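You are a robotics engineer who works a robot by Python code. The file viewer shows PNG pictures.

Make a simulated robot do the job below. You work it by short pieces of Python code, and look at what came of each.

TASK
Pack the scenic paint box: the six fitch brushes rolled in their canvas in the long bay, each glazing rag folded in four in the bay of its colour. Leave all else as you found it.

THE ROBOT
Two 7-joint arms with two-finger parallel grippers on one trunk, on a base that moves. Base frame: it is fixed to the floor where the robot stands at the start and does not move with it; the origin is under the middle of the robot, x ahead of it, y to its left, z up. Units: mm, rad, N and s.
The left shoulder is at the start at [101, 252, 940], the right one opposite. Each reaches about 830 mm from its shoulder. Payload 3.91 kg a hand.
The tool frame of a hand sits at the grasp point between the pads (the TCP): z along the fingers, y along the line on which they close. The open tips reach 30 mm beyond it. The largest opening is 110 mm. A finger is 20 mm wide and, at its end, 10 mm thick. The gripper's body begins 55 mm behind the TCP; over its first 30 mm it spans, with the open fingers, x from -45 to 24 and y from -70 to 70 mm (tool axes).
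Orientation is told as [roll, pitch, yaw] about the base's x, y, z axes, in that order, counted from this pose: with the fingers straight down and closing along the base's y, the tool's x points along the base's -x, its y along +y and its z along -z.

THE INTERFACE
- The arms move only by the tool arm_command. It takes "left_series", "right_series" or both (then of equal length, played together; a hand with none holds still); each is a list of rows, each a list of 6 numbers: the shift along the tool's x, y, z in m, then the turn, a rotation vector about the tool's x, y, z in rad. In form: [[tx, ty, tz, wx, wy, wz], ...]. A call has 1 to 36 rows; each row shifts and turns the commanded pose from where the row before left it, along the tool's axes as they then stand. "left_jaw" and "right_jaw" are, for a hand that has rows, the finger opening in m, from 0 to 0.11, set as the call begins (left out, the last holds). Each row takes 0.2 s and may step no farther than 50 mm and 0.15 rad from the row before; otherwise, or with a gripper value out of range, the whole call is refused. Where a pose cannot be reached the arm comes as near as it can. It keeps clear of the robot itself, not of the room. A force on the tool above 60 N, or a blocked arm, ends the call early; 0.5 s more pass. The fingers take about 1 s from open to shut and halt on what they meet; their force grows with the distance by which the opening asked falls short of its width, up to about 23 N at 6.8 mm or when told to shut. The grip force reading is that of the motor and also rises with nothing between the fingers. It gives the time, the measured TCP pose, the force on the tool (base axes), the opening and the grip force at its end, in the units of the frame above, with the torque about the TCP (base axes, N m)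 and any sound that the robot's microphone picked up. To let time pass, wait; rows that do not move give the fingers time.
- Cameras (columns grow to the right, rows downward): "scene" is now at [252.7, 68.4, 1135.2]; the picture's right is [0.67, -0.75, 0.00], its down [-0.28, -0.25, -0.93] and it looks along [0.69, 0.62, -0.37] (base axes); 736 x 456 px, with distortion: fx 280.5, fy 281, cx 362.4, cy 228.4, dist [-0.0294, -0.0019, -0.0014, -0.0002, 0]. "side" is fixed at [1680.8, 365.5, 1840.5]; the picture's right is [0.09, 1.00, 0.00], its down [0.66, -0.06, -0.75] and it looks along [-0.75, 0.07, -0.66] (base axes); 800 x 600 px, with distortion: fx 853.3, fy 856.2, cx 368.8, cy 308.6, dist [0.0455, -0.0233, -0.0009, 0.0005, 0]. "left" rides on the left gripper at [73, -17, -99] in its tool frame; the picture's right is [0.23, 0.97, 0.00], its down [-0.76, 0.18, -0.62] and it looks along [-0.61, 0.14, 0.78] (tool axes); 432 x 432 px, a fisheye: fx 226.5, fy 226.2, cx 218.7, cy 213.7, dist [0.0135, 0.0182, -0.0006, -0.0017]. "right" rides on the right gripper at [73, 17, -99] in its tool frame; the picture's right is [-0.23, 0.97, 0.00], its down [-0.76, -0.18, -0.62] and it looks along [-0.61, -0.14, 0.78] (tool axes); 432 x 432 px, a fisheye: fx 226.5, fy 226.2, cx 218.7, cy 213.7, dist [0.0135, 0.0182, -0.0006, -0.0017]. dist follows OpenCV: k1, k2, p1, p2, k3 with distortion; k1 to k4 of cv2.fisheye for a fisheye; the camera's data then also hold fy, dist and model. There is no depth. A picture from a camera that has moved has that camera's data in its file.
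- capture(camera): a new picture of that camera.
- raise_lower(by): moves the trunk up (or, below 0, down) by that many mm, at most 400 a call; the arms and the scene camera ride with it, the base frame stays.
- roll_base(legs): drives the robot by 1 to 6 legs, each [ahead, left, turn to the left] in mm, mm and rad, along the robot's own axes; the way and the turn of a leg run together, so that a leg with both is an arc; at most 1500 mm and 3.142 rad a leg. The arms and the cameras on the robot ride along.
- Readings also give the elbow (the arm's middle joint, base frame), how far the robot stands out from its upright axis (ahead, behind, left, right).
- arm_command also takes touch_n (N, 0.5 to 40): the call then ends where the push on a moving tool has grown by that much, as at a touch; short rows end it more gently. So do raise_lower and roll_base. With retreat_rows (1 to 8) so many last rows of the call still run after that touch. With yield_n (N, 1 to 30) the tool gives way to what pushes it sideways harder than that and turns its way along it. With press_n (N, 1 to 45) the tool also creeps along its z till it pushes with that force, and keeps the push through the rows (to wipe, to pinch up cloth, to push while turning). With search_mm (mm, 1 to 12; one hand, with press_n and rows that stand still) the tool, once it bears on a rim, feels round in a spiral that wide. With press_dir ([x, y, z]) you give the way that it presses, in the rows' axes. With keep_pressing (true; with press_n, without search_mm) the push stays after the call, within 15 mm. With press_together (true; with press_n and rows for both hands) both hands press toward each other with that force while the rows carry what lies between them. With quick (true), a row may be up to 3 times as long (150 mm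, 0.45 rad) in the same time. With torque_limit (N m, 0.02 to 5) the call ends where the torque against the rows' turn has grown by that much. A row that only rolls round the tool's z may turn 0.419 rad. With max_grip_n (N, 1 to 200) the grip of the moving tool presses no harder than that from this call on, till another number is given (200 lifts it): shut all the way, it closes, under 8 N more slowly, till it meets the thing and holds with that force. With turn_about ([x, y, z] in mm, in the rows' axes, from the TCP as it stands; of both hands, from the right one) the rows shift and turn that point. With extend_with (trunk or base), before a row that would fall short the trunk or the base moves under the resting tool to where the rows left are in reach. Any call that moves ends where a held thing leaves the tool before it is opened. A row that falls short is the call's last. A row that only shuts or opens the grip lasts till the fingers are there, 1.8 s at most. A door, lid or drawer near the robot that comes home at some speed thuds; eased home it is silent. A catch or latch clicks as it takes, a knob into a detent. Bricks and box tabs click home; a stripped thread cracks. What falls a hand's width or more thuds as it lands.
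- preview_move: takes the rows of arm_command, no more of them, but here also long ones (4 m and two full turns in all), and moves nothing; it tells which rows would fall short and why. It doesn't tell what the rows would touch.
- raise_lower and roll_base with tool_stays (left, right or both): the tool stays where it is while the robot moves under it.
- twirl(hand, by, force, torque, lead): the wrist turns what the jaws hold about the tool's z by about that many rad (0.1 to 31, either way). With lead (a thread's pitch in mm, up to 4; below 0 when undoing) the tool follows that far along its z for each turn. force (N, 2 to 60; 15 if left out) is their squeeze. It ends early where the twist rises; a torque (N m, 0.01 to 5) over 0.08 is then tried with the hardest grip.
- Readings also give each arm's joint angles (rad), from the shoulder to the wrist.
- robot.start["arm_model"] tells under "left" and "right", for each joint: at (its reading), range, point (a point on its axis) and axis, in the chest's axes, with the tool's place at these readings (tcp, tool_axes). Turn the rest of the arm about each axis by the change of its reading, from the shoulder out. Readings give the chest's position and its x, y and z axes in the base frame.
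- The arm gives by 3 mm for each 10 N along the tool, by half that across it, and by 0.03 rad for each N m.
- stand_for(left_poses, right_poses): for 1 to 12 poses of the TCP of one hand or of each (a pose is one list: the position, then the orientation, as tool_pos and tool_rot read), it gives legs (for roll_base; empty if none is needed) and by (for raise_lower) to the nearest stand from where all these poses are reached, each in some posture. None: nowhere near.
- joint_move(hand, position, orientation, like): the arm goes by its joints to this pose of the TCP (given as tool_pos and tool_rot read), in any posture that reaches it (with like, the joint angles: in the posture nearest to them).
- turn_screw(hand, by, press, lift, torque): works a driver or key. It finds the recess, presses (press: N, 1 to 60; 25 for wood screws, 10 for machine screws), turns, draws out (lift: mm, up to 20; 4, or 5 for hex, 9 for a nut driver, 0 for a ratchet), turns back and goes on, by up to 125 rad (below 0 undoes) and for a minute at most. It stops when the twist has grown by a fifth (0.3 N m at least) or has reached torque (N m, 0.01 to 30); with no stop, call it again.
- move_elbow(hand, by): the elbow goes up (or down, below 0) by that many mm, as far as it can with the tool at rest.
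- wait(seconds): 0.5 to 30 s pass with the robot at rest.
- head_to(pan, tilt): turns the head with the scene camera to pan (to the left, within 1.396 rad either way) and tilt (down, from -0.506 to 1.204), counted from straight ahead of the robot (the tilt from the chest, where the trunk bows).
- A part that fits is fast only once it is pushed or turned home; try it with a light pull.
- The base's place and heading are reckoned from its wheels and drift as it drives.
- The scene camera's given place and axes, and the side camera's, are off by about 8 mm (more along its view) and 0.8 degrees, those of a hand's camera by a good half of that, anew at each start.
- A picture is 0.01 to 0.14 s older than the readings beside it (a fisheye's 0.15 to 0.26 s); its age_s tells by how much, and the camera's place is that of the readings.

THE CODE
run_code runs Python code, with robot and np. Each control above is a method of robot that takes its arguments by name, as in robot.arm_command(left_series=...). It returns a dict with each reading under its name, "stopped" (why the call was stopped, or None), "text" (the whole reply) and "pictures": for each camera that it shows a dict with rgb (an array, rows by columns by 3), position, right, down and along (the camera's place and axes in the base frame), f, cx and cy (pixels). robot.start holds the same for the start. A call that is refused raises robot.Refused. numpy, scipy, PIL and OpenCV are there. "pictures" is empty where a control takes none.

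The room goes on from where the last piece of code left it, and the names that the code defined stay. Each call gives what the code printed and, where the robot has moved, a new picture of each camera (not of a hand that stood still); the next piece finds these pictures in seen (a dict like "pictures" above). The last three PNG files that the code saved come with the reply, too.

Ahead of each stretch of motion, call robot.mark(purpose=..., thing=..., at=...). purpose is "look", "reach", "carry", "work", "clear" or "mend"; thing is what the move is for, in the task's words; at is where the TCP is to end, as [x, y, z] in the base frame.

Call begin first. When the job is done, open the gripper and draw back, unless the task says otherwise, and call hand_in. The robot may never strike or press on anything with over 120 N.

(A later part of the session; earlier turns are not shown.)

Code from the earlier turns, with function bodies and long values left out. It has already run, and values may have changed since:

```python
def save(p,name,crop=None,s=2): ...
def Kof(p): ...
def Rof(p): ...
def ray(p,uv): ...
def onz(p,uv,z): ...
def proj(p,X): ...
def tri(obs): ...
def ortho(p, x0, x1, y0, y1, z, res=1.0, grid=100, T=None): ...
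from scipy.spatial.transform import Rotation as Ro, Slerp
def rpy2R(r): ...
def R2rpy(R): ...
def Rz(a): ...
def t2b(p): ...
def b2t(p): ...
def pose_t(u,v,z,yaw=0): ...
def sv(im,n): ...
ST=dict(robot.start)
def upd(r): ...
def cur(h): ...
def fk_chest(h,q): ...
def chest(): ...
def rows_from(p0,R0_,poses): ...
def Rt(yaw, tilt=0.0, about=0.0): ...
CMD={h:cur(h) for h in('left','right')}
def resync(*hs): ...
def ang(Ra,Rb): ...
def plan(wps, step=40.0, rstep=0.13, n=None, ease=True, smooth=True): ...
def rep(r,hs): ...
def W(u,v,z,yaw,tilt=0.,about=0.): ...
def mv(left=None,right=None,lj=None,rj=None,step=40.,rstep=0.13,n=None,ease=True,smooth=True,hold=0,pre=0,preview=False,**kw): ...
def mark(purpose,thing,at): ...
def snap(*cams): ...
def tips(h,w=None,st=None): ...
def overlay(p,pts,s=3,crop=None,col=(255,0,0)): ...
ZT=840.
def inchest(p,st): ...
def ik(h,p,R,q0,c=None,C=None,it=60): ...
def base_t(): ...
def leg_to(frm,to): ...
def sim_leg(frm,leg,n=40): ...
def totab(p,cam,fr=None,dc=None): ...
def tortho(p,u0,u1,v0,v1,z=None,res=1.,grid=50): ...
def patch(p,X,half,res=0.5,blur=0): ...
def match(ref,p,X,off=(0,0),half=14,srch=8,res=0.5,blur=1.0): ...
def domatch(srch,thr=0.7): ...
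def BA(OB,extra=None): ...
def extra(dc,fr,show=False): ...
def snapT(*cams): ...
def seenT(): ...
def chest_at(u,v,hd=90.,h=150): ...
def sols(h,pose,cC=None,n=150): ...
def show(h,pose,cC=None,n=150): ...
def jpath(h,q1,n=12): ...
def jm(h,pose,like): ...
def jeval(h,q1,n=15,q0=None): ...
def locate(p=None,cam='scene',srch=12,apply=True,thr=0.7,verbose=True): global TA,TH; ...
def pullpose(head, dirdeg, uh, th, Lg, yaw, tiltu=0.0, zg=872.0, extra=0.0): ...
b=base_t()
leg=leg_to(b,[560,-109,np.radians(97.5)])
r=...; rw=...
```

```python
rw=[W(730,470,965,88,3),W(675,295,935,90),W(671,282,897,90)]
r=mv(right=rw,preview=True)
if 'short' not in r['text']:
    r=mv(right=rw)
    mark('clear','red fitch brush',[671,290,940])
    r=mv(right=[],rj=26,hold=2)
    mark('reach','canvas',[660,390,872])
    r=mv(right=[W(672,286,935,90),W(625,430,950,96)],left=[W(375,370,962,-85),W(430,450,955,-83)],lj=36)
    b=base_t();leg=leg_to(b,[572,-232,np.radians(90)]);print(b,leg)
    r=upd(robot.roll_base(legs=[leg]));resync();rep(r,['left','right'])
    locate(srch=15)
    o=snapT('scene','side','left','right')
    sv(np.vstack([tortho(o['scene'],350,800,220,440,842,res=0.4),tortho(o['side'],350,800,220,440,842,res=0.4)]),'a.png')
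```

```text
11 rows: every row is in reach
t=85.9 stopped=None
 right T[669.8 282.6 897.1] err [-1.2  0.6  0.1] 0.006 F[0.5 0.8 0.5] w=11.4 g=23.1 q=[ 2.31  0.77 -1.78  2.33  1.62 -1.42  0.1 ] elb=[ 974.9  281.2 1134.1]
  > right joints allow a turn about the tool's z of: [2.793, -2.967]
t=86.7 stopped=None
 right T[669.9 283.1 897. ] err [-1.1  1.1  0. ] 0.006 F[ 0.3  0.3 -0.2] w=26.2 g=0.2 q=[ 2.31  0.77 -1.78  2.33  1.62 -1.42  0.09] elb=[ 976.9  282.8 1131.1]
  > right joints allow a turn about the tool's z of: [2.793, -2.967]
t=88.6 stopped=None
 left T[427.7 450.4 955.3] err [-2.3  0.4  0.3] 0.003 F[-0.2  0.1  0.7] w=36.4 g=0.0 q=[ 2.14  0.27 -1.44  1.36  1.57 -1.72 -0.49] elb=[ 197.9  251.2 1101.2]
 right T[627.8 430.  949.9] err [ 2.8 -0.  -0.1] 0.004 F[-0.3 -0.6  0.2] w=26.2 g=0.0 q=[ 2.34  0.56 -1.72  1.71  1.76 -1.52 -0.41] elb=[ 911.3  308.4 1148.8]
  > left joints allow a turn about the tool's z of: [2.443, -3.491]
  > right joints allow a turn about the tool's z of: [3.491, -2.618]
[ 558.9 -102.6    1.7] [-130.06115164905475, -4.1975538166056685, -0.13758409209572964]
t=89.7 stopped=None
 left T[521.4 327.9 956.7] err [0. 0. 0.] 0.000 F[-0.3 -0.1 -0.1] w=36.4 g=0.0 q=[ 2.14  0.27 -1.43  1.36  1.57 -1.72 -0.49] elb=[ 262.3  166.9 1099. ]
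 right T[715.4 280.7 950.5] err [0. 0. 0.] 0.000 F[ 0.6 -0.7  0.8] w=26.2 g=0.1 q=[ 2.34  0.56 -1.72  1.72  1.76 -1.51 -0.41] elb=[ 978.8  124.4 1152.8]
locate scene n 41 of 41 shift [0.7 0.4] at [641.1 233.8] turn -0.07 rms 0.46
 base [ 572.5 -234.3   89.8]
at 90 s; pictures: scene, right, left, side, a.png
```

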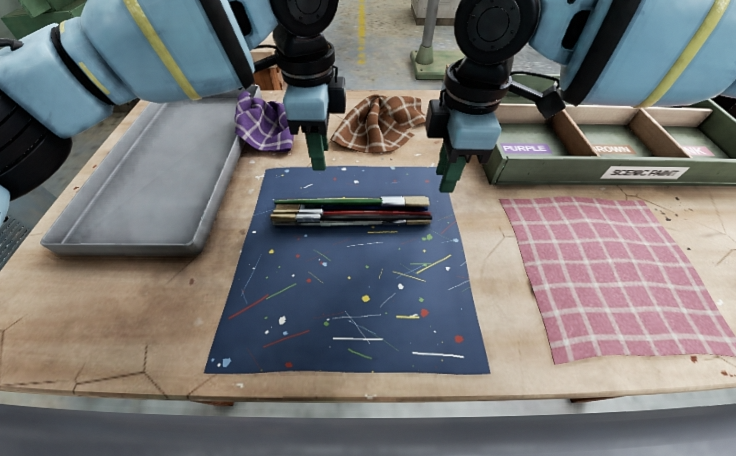

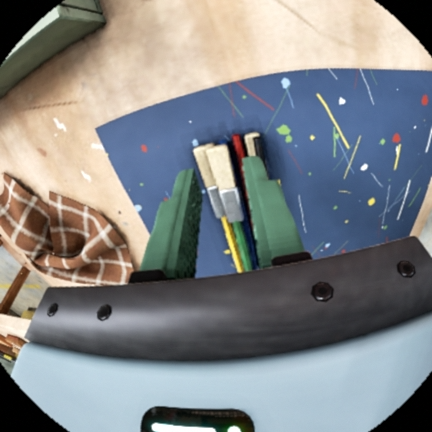

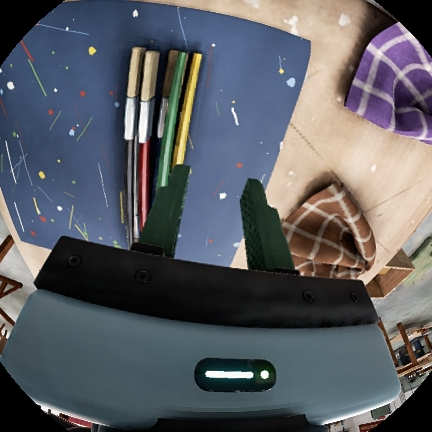

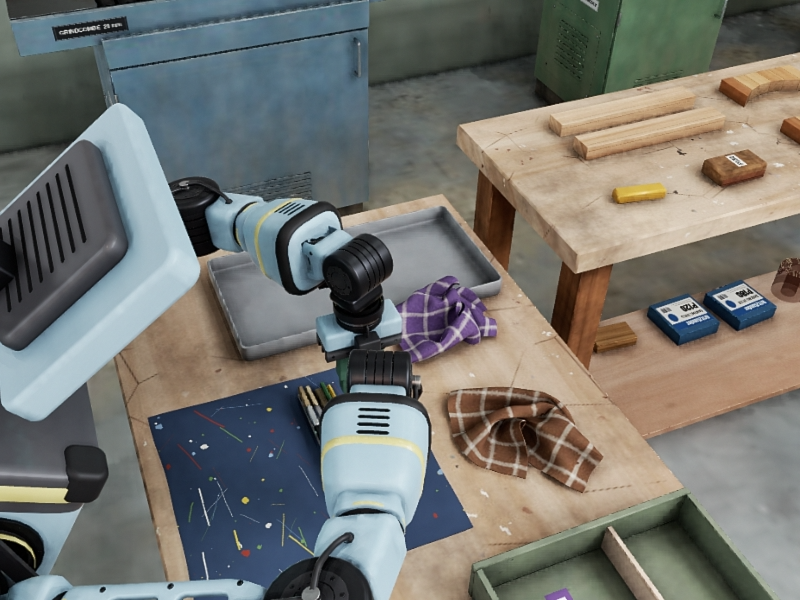

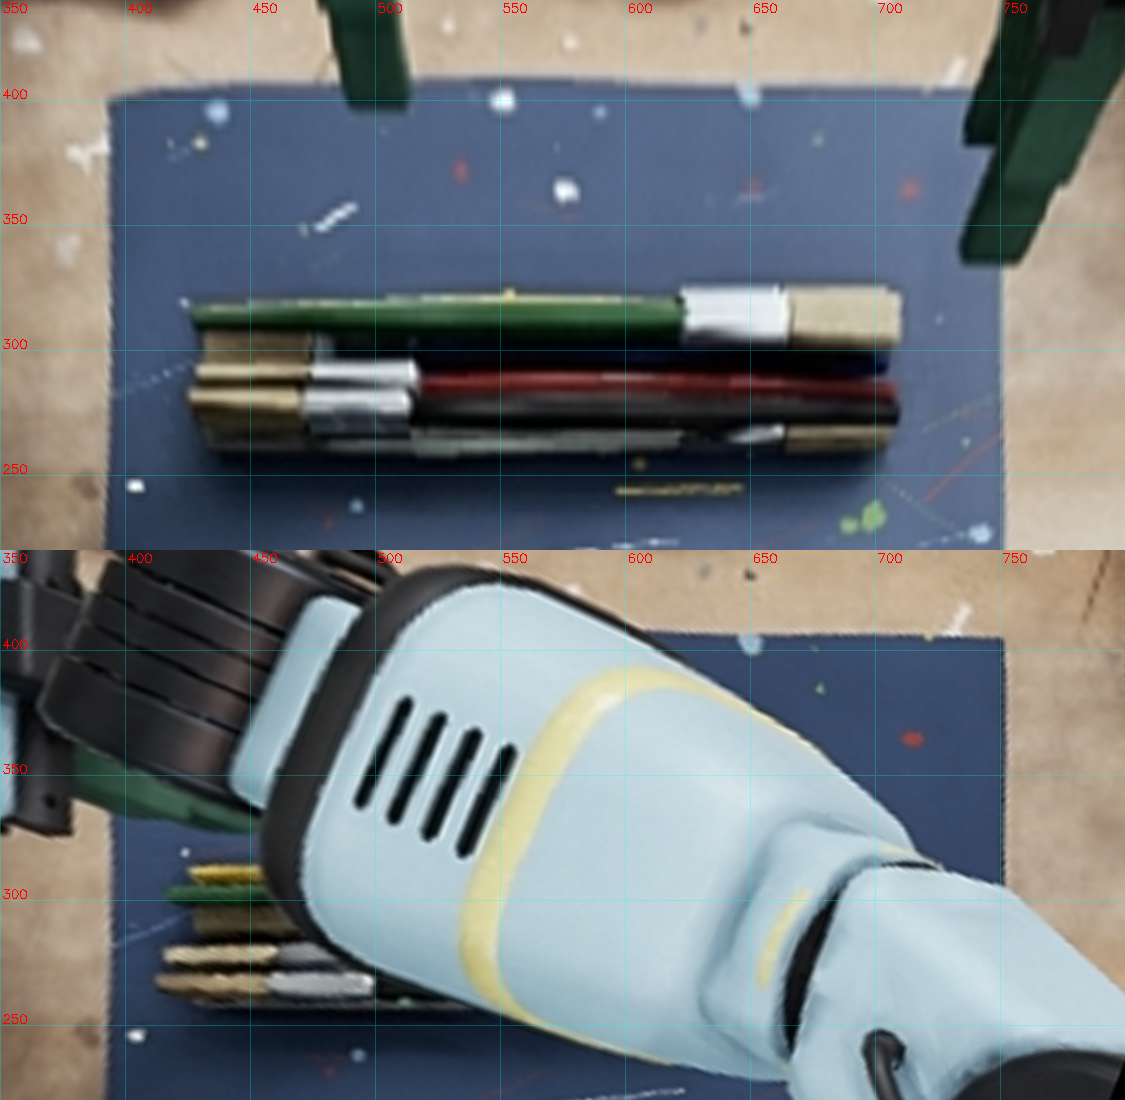

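```python
mark('reach','canvas',[495,382,871])
r=mv(left=[W(495,382,905,-90),W(495,382,875,-90)],right=[W(648,381,905,90),W(648,381,875,90)],lj=34,rj=34,step=30)
r=mv(left=[],right=[],hold=4,press_n=4)
o=snapT('left','right')
sv(np.hstack([tortho(o['left'],400,560,320,440,841,res=0.25,grid=20),tortho(o['right'],590,750,320,440,841,res=0.25,grid=20)]),'a.png')
```

```text
t=91.5 stopped=None
 left T[494.2 386.  872.1] err [-0.8  4.  -2.9] 0.004 F[-0.4  0.2  0. ] w=34.2 g=0.0 q=[ 2.01  0.23 -1.47  1.12  1.45 -1.6  -0.69] elb=[ 277.2  170.6 1058.6]
 right T[645.6 383.6 873.3] err [-2.4  2.6 -1.7] 0.007 F[ 0.6 -0.3  0.8] w=34.5 g=0.1 q=[ 2.15  0.2  -1.74  1.09  1.69 -1.45 -0.69] elb=[ 866.2  165.6 1095.9]
  > left joints allow a turn about the tool's z of: [2.269, -3.665]
  > right joints allow a turn about the tool's z of: [3.665, -2.269]
t=92.6 stopped=None
 left T[494.5 385.7 870.9] err [-0.5  3.7 -4.1] 0.002 F[ 0.2 -1.1  4.8] w=34.2 g=0.4 q=[ 2.01  0.23 -1.47  1.12  1.45 -1.6  -0.69] elb=[ 274.4  169.1 1057.5]
 right T[645.7 383.8 871.8] err [-2.3  2.8 -3.2] 0.005 F[0.  0.7 3.7] w=34.5 g=0.0 q=[ 2.15  0.2  -1.74  1.09  1.68 -1.45 -0.69] elb=[ 867.4  168.2 1094. ]
  > left joints allow a turn about the tool's z of: [2.269, -3.665]
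  > right joints allow a turn about the tool's z of: [3.665, -2.269]
  resync left
  resync right
at 93 s; pictures: scene, right, left, side, a.png
```

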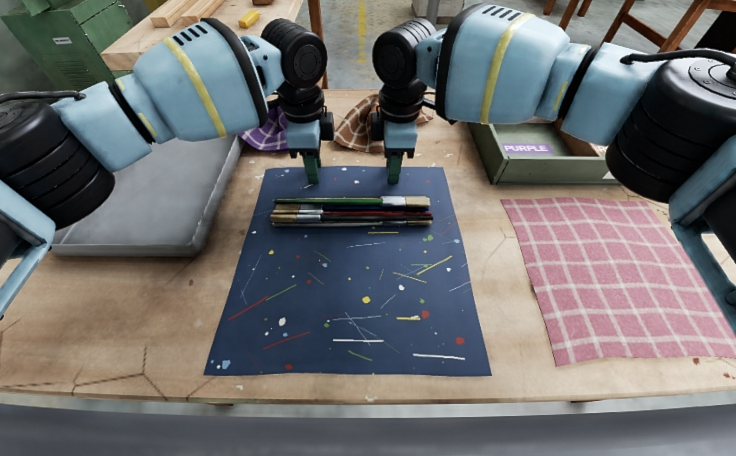

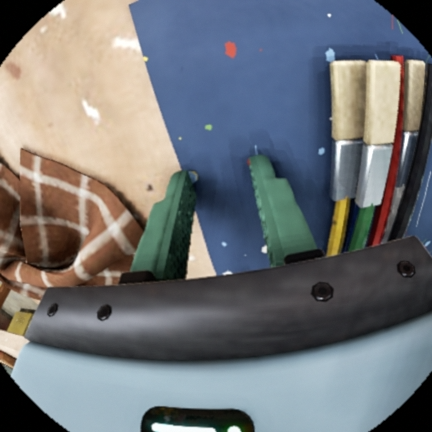

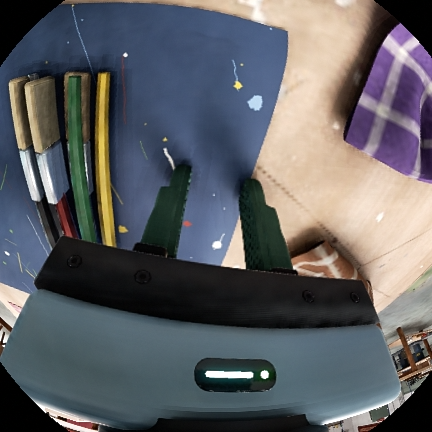

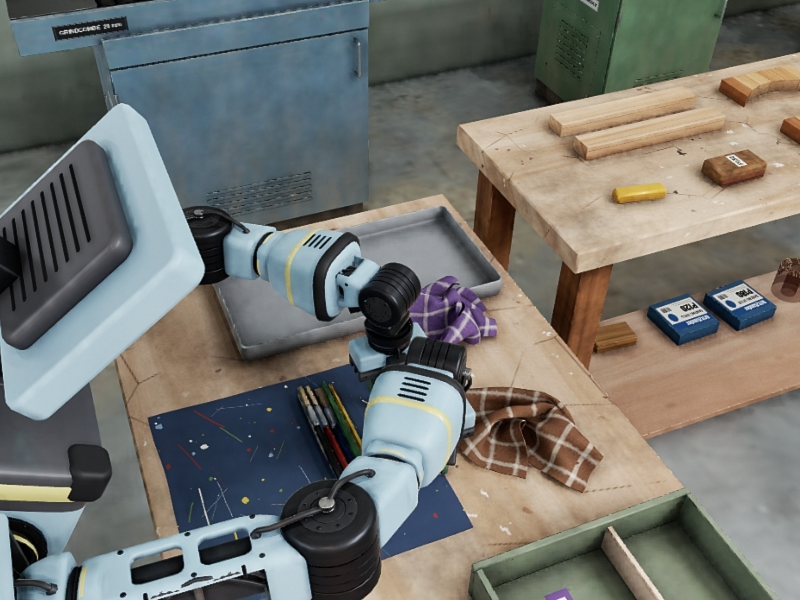

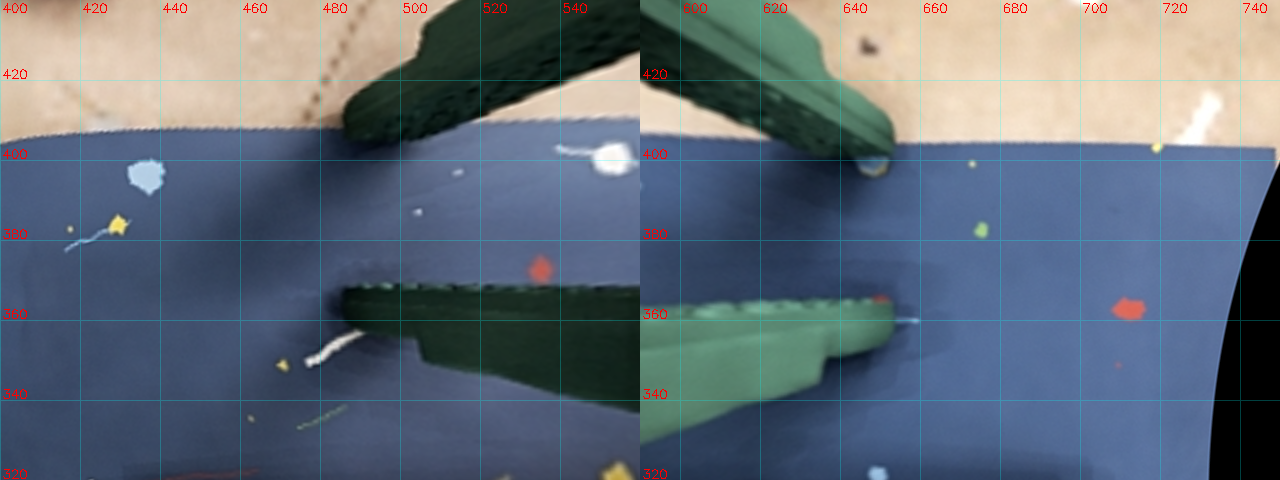

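```python
def blend(*hs,k=0.6):
    for h in (hs or('left','right')):
        p,R=cur(h);p0,R0_=CMD[h]
        CMD[h]=(p0+k*(p-p0),R0_@Ro.from_rotvec(k*Ro.from_matrix(R0_.T@R).as_rotvec()).as_matrix())
def here(h,du=0,dv=0,dz=0): return (t2b(b2t(CMD[h][0])+[du,dv,dz]),CMD[h][1])
mark('work','canvas',[495,250,885])
r=mv(left=[],right=[],hold=5,lj=0,rj=0,press_n=4)
o=snapT('left','right');sv(np.hstack([overlay(o['left'],None,3,(90,60,350,280)),overlay(o['right'],None,3,(90,60,350,280))]),'a.png')
r=mv(left=[W(495,380,895,-90)],right=[W(646,378,895,90)],step=15)
```

```text
t=94.8 stopped=None
 left T[494.6 385.7 871.1] err [0.1 0.1 0.2] 0.002 F[0.2 0.3 3.5] w=0.0 g=18.4 q=[ 2.01  0.23 -1.47  1.12  1.45 -1.6  -0.69] elb=[ 277.5  169.6 1056.7]
 right T[645.9 384.1 871.7] err [ 0.2  0.3 -0.1] 0.006 F[-0.8 -0.2  3.5] w=7.7 g=17.7 q=[ 2.15  0.2  -1.73  1.1   1.68 -1.45 -0.69] elb=[ 865.4  168.3 1097.6]
  > left joints allow a turn about the tool's z of: [2.269, -3.665]
  > right joints allow a turn about the tool's z of: [3.665, -2.269]
  resync left
  resync right
t=95.9 stopped=None
 left T[495.3 380.  893.5] err [ 0.3 -0.  -1.5] 0.003 F[-0.2 -0.  -0.5] w=0.0 g=18.3 q=[ 2.03  0.24 -1.45  1.16  1.47 -1.64 -0.66] elb=[ 269.6  167.7 1067. ]
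 right T[646.3 377.8 894. ] err [ 0.3 -0.2 -1. ] 0.012 F[ 0.5 -0.6 -0.3] w=7.5 g=17.7 q=[ 2.18  0.21 -1.71  1.14  1.69 -1.49 -0.66] elb=[ 869.1  166.3 1106.9]
  > left joints allow a turn about the tool's z of: [2.269, -3.665]
  > right joints allow a turn about the tool's z of: [3.665, -2.269]
at 96 s; pictures: scene, right, left, side, a.png
```

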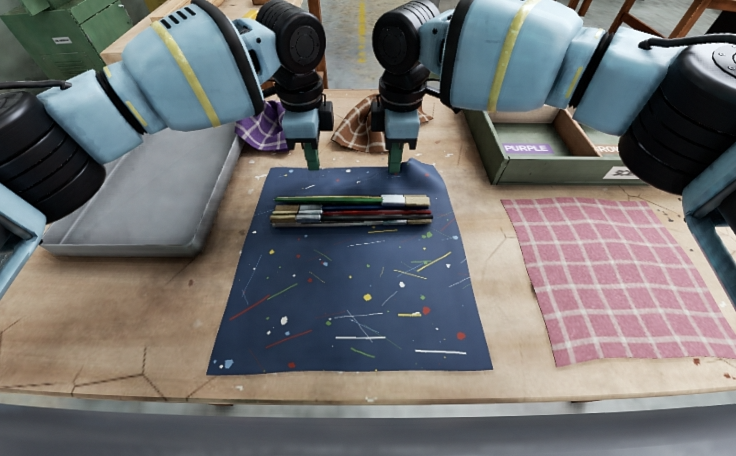

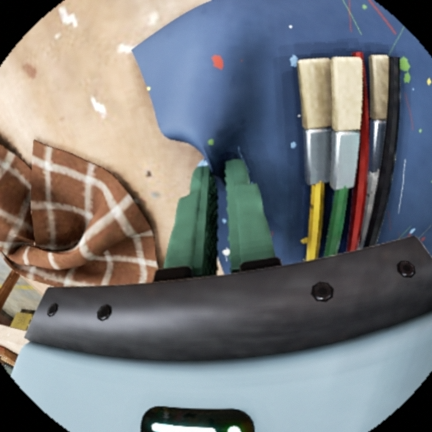

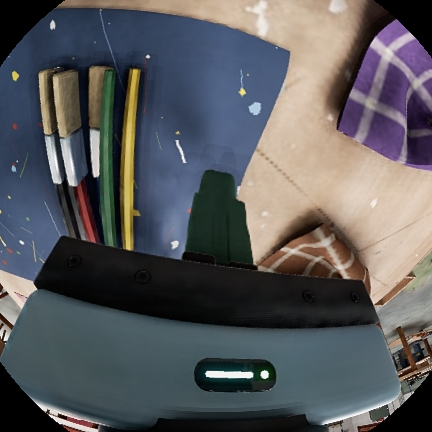

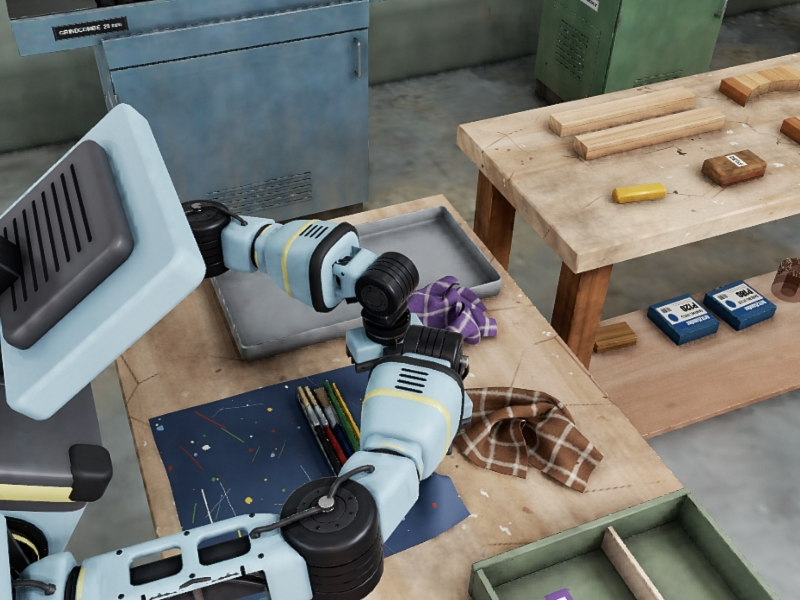

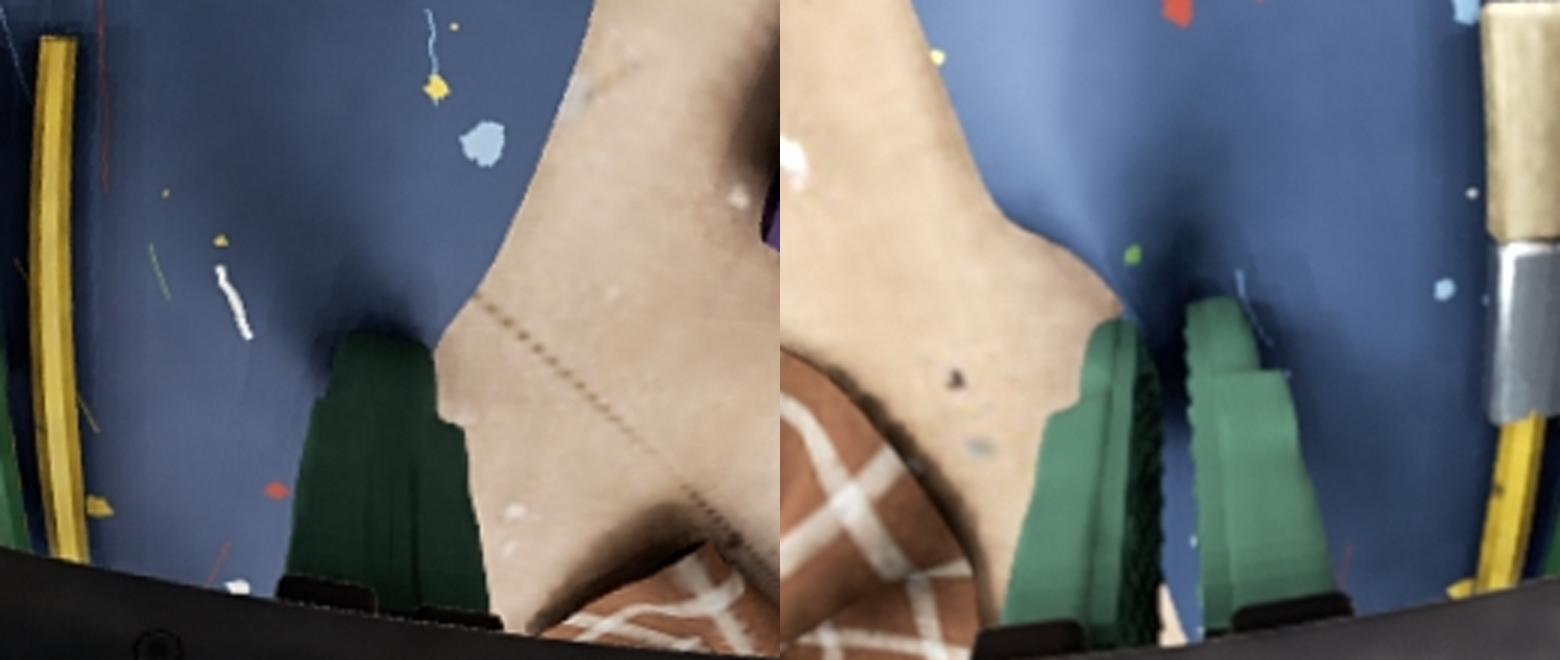

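```python
o=snapT('left','right','scene','side')
sv(np.hstack([overlay(o['left'],None,3,(60,0,350,280)),overlay(o['right'],None,3,(90,0,350,280))]),'a.png')
sv(np.vstack([tortho(o['scene'],350,800,220,440,842,res=0.4),tortho(o['left'],350,800,220,440,842,res=0.4)]),'b.png')
```

```text
at 96 s; pictures: a.png, b.png
```

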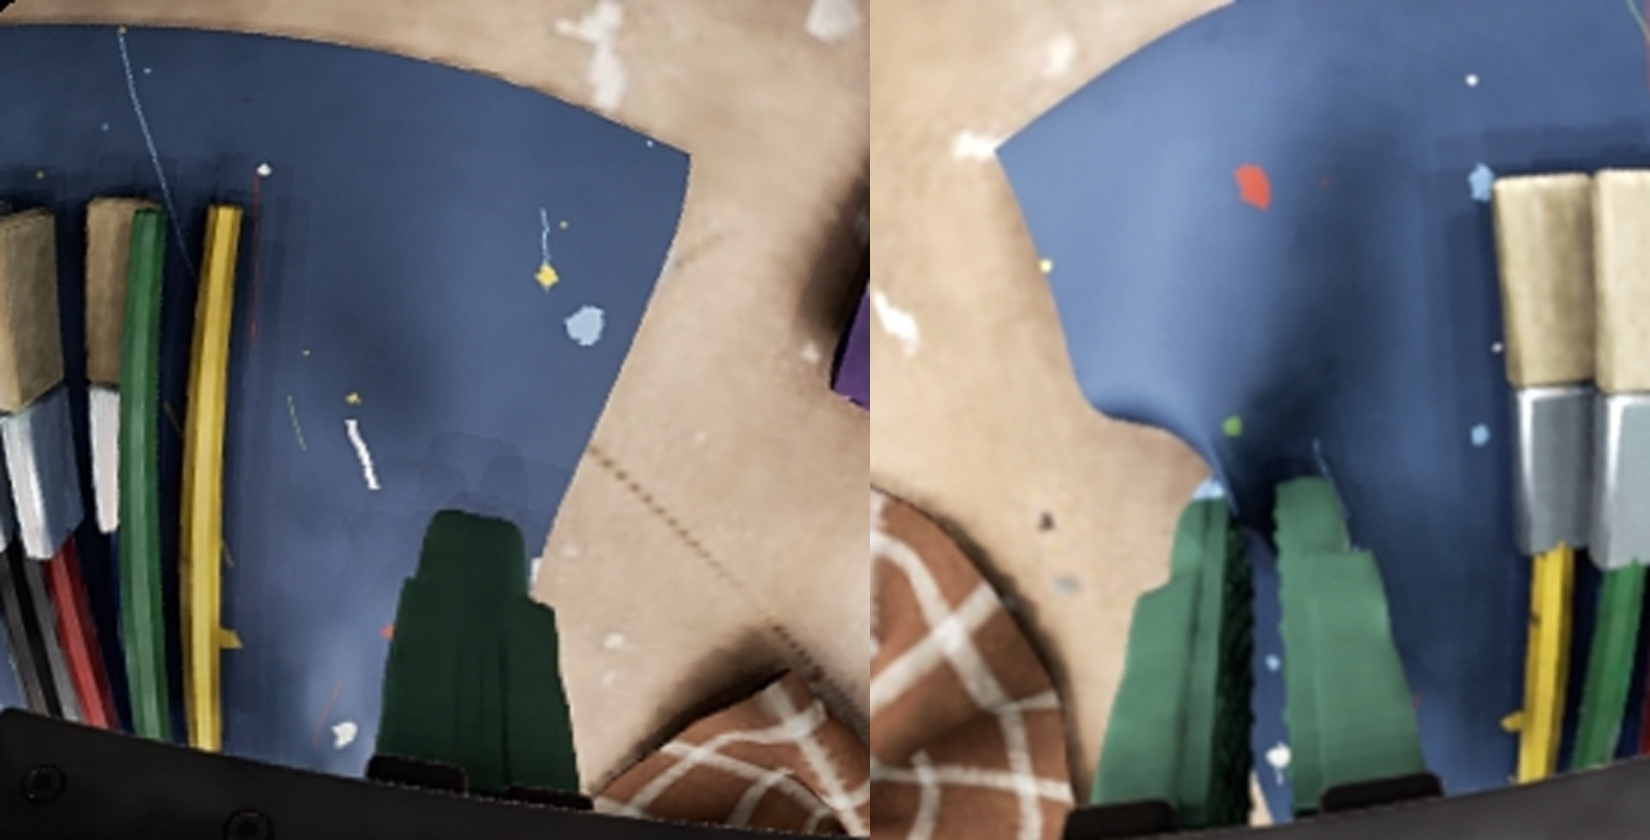

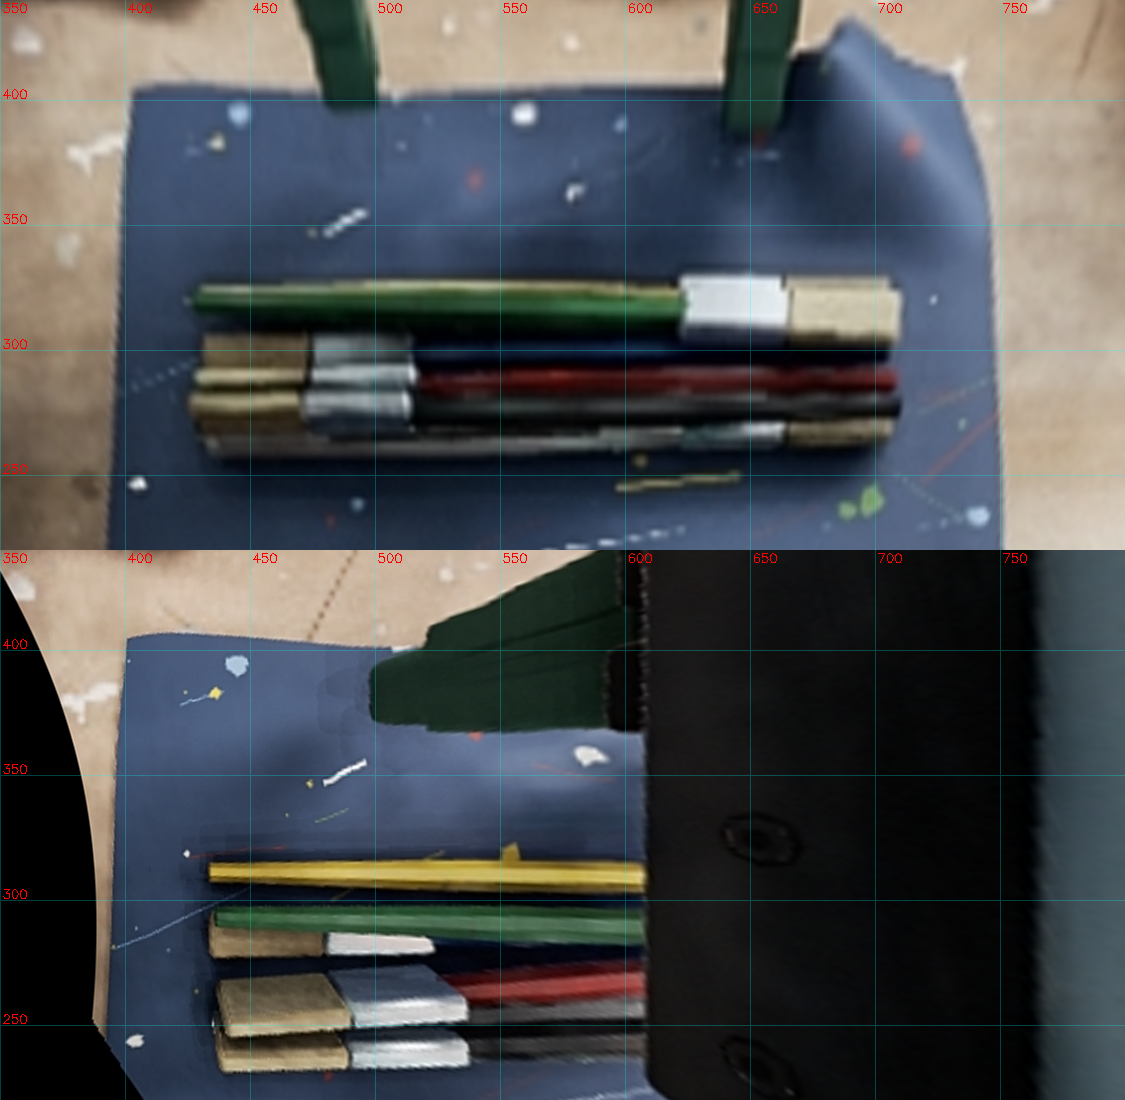

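```python
mark('mend','canvas',[487,379,871])
r=mv(left=[W(487,379,893,-90),W(487,379,874,-90)],lj=44,step=12)
r=mv(left=[],hold=3,press_n=7)
o=snapT('left');a_=overlay(o['left'],None,3,(60,0,350,280))
r=mv(left=[],hold=4,lj=0,press_n=7)
o=snapT('left');sv(np.hstack([a_,overlay(o['left'],None,3,(60,0,350,280))]),'a.png')
```

```text
t=96.9 stopped=None
 left T[485.5 378.4 871.9] err [-1.5 -0.6 -2.1] 0.008 F[ 0.2  0.  -0.4] w=44.2 g=0.0 q=[ 2.    0.27 -1.46  1.18  1.44 -1.62 -0.66] elb=[ 264.8  169.3 1052.9]
  > left joints allow a turn about the tool's z of: [2.269, -3.665]
t=97.7 stopped=None
 left T[487.  378.4 871.4] err [-0.  -0.6 -2.6] 0.006 F[-2.1 -1.3  7.5] w=44.0 g=0.2 q=[ 2.    0.27 -1.46  1.18  1.44 -1.61 -0.66] elb=[ 261.8  164.4 1053.3]
  > left joints allow a turn about the tool's z of: [2.269, -3.665]
  resync left
t=103.5 stopped=None
 left T[487.1 378.3 871.5] err [ 0.1 -0.   0.1] 0.008 F[ 1.2 -0.4  7.2] w=7.0 g=5.1 q=[ 1.99  0.27 -1.45  1.18  1.44 -1.61 -0.66] elb=[ 260.7  165.1 1055.4]
  > left joints allow a turn about the tool's z of: [2.269, -3.665]
  resync left
at 104 s; pictures: scene, left, side, a.png
```

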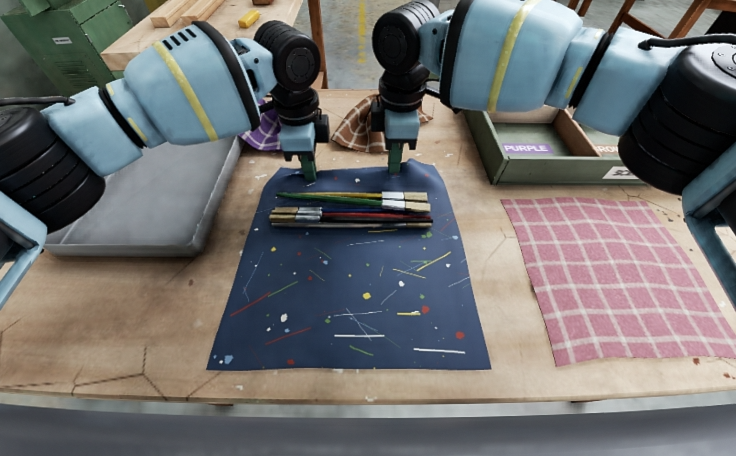

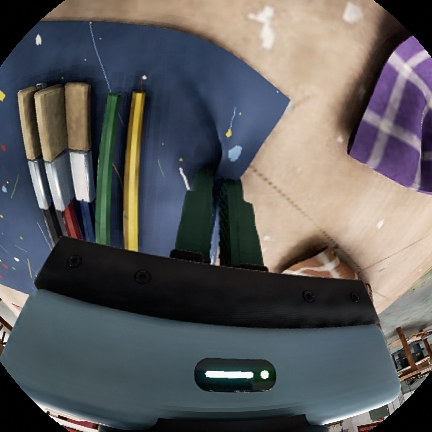

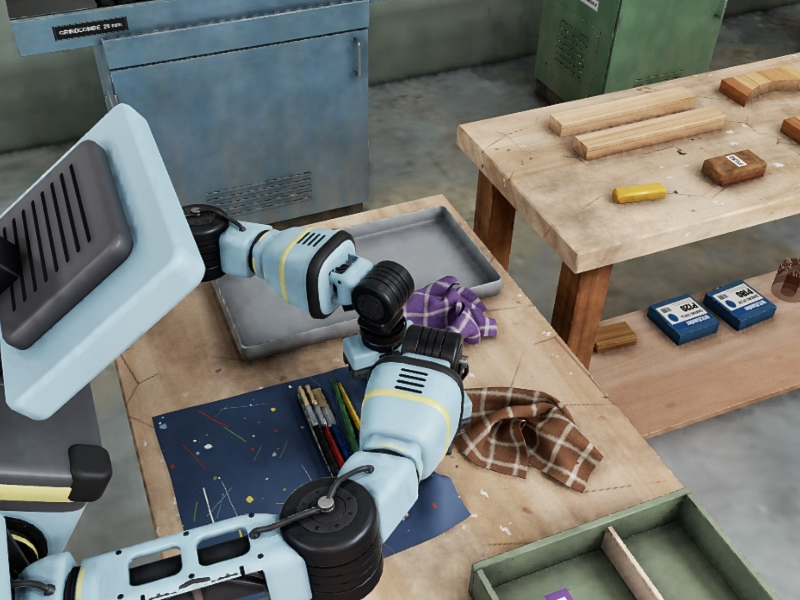

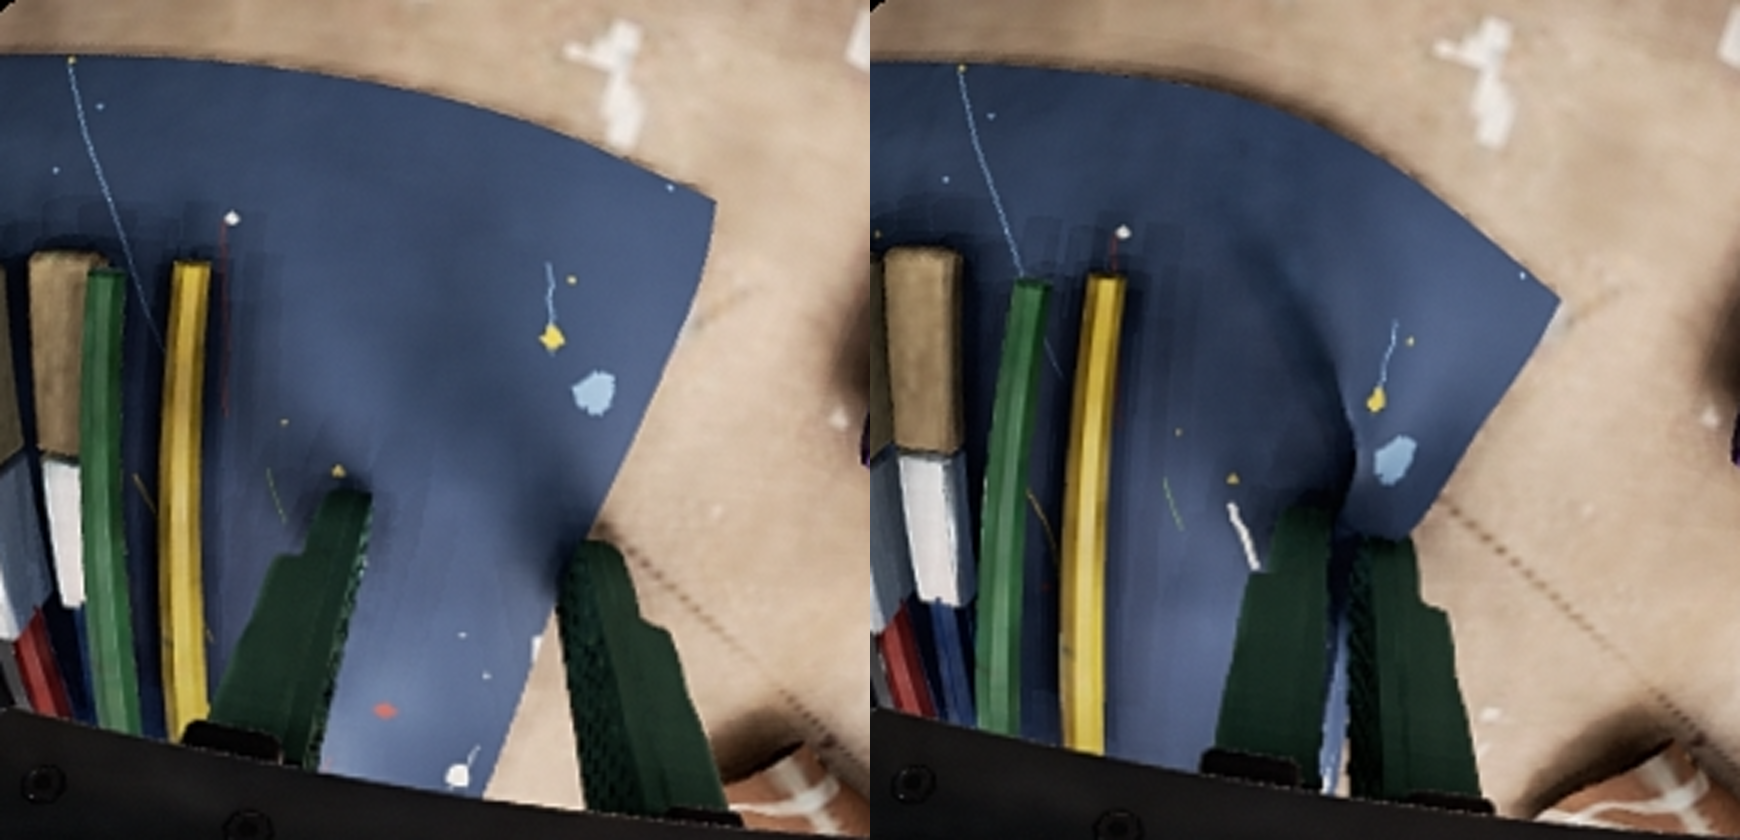

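```python
def TP(u,v,h,yaw,tilt=0.,d=30.):
    # pose with the point d ahead of the TCP (fingertip middle) at (u,v,ZT+h)
    R=Rt(yaw,tilt);return (t2b([u,v,ZT+h])-R[:,2]*d,R)
mark('work','canvas',[490,215,880])
r=mv(left=[TP(487,372,22,-90),TP(487,360,38,-90,3),TP(487,330,55,-90,8)],right=[TP(646,372,28,90),TP(646,360,40,90,3),TP(646,330,55,90,8)],step=14,lj=0,rj=0)
```

```text
t=105.4 stopped=None
 left T[486.9 326.8 920.6] err [-0.1  1.  -4.1] 0.008 F[ 1.1  1.  -0.2] w=2.2 g=22.8 q=[ 2.04  0.41 -1.42  1.58  1.39 -1.65 -0.41] elb=[ 217.1  154.  1071.5]
 right T[646.3 326.1 924. ] err [ 0.3  0.3 -0.7] 0.006 F[-0.4  0.2 -0.6] w=7.6 g=18.1 q=[ 2.27  0.36 -1.73  1.55  1.59 -1.43 -0.38] elb=[ 915.5  151.3 1134.8]
  > left joints allow a turn about the tool's z of: [2.618, -3.491]
  > right joints allow a turn about the tool's z of: [3.316, -2.618]
at 105 s; pictures: scene, right, left, side
```

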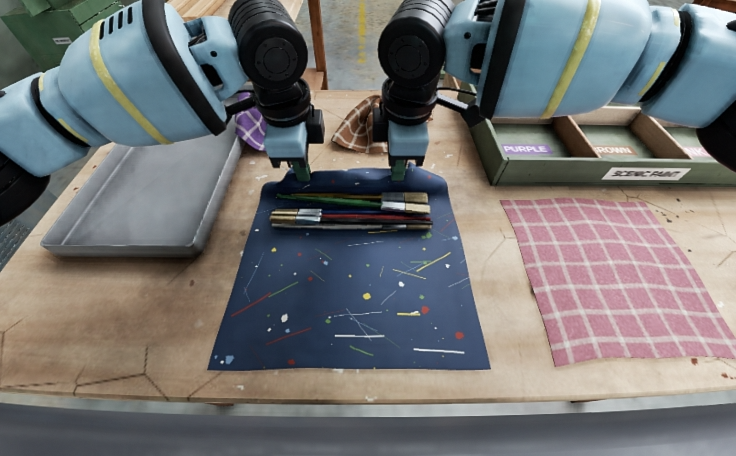

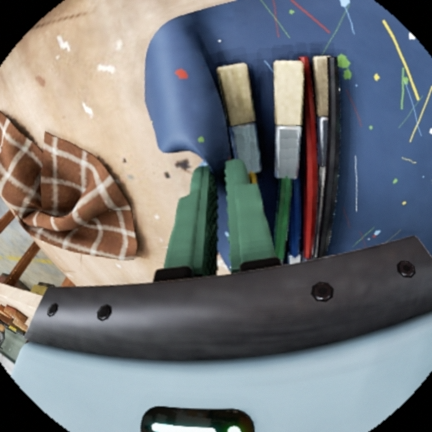

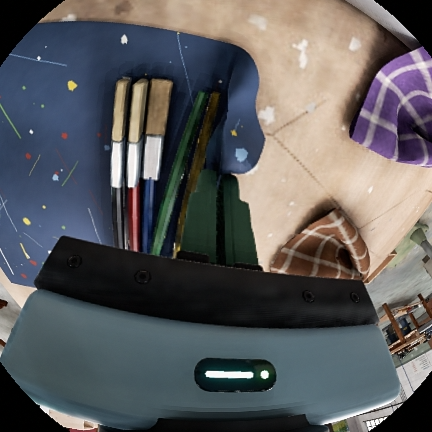

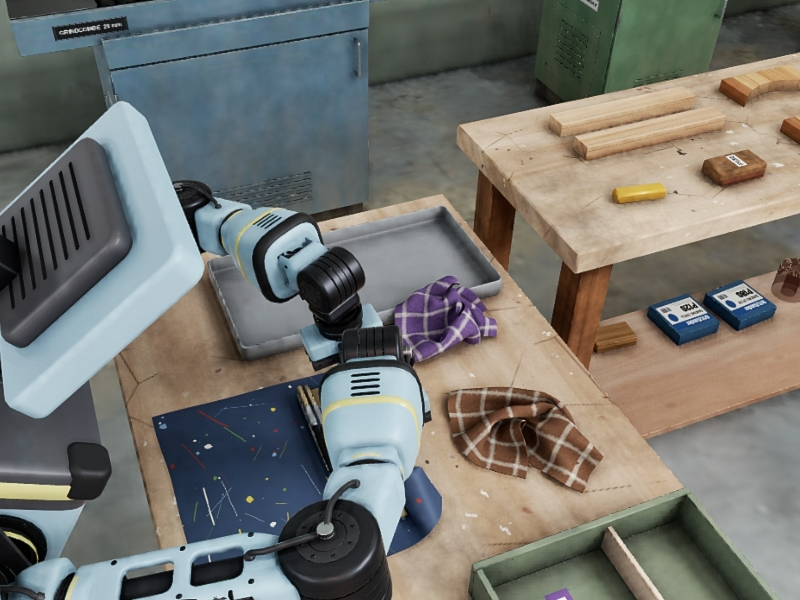

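```python
blend()
r=mv(left=[TP(485,290,60,-90,14),TP(483,250,52,-90,22),TP(482,225,42,-90,28)],right=[TP(648,290,60,90,14),TP(650,250,52,90,22),TP(651,225,42,90,28)],step=13)
o=snapT('left','right','scene','side')
sv(np.hstack([overlay(o['left'],None,3,(60,0,350,280)),overlay(o['right'],None,3,(90,0,350,280))]),'a.png')
sv(np.hstack([overlay(o['scene'],None,4,(230,130,480,330)),overlay(o['side'],None,4,(260,340,440,540))]),'b.png')
```

```text
t=108.4 stopped=None
 left T[484.  211.2 908.1] err [ 2.   0.3 -0.4] 0.005 F[3.2 0.1 1.2] w=2.1 g=23.4 q=[ 2.01  0.54 -1.52  2.26  1.03 -1.69  0.11] elb=[ 177.   139.7 1063. ]
 right T[650.6 210.1 908.7] err [-0.4 -0.8  0.2] 0.006 F[-3.8 -1.2 -0.1] w=2.6 g=5.8 q=[ 2.32  0.47 -1.83  2.24  1.14 -1.42  0.25] elb=[ 951.5  136.4 1151.3]
  > left joints allow a turn about the tool's z of: [3.316, -3.142]
  > right joints allow a turn about the tool's z of: [3.142, -3.491]
at 108 s; pictures: scene, right, left, side, a.png, b.png
```

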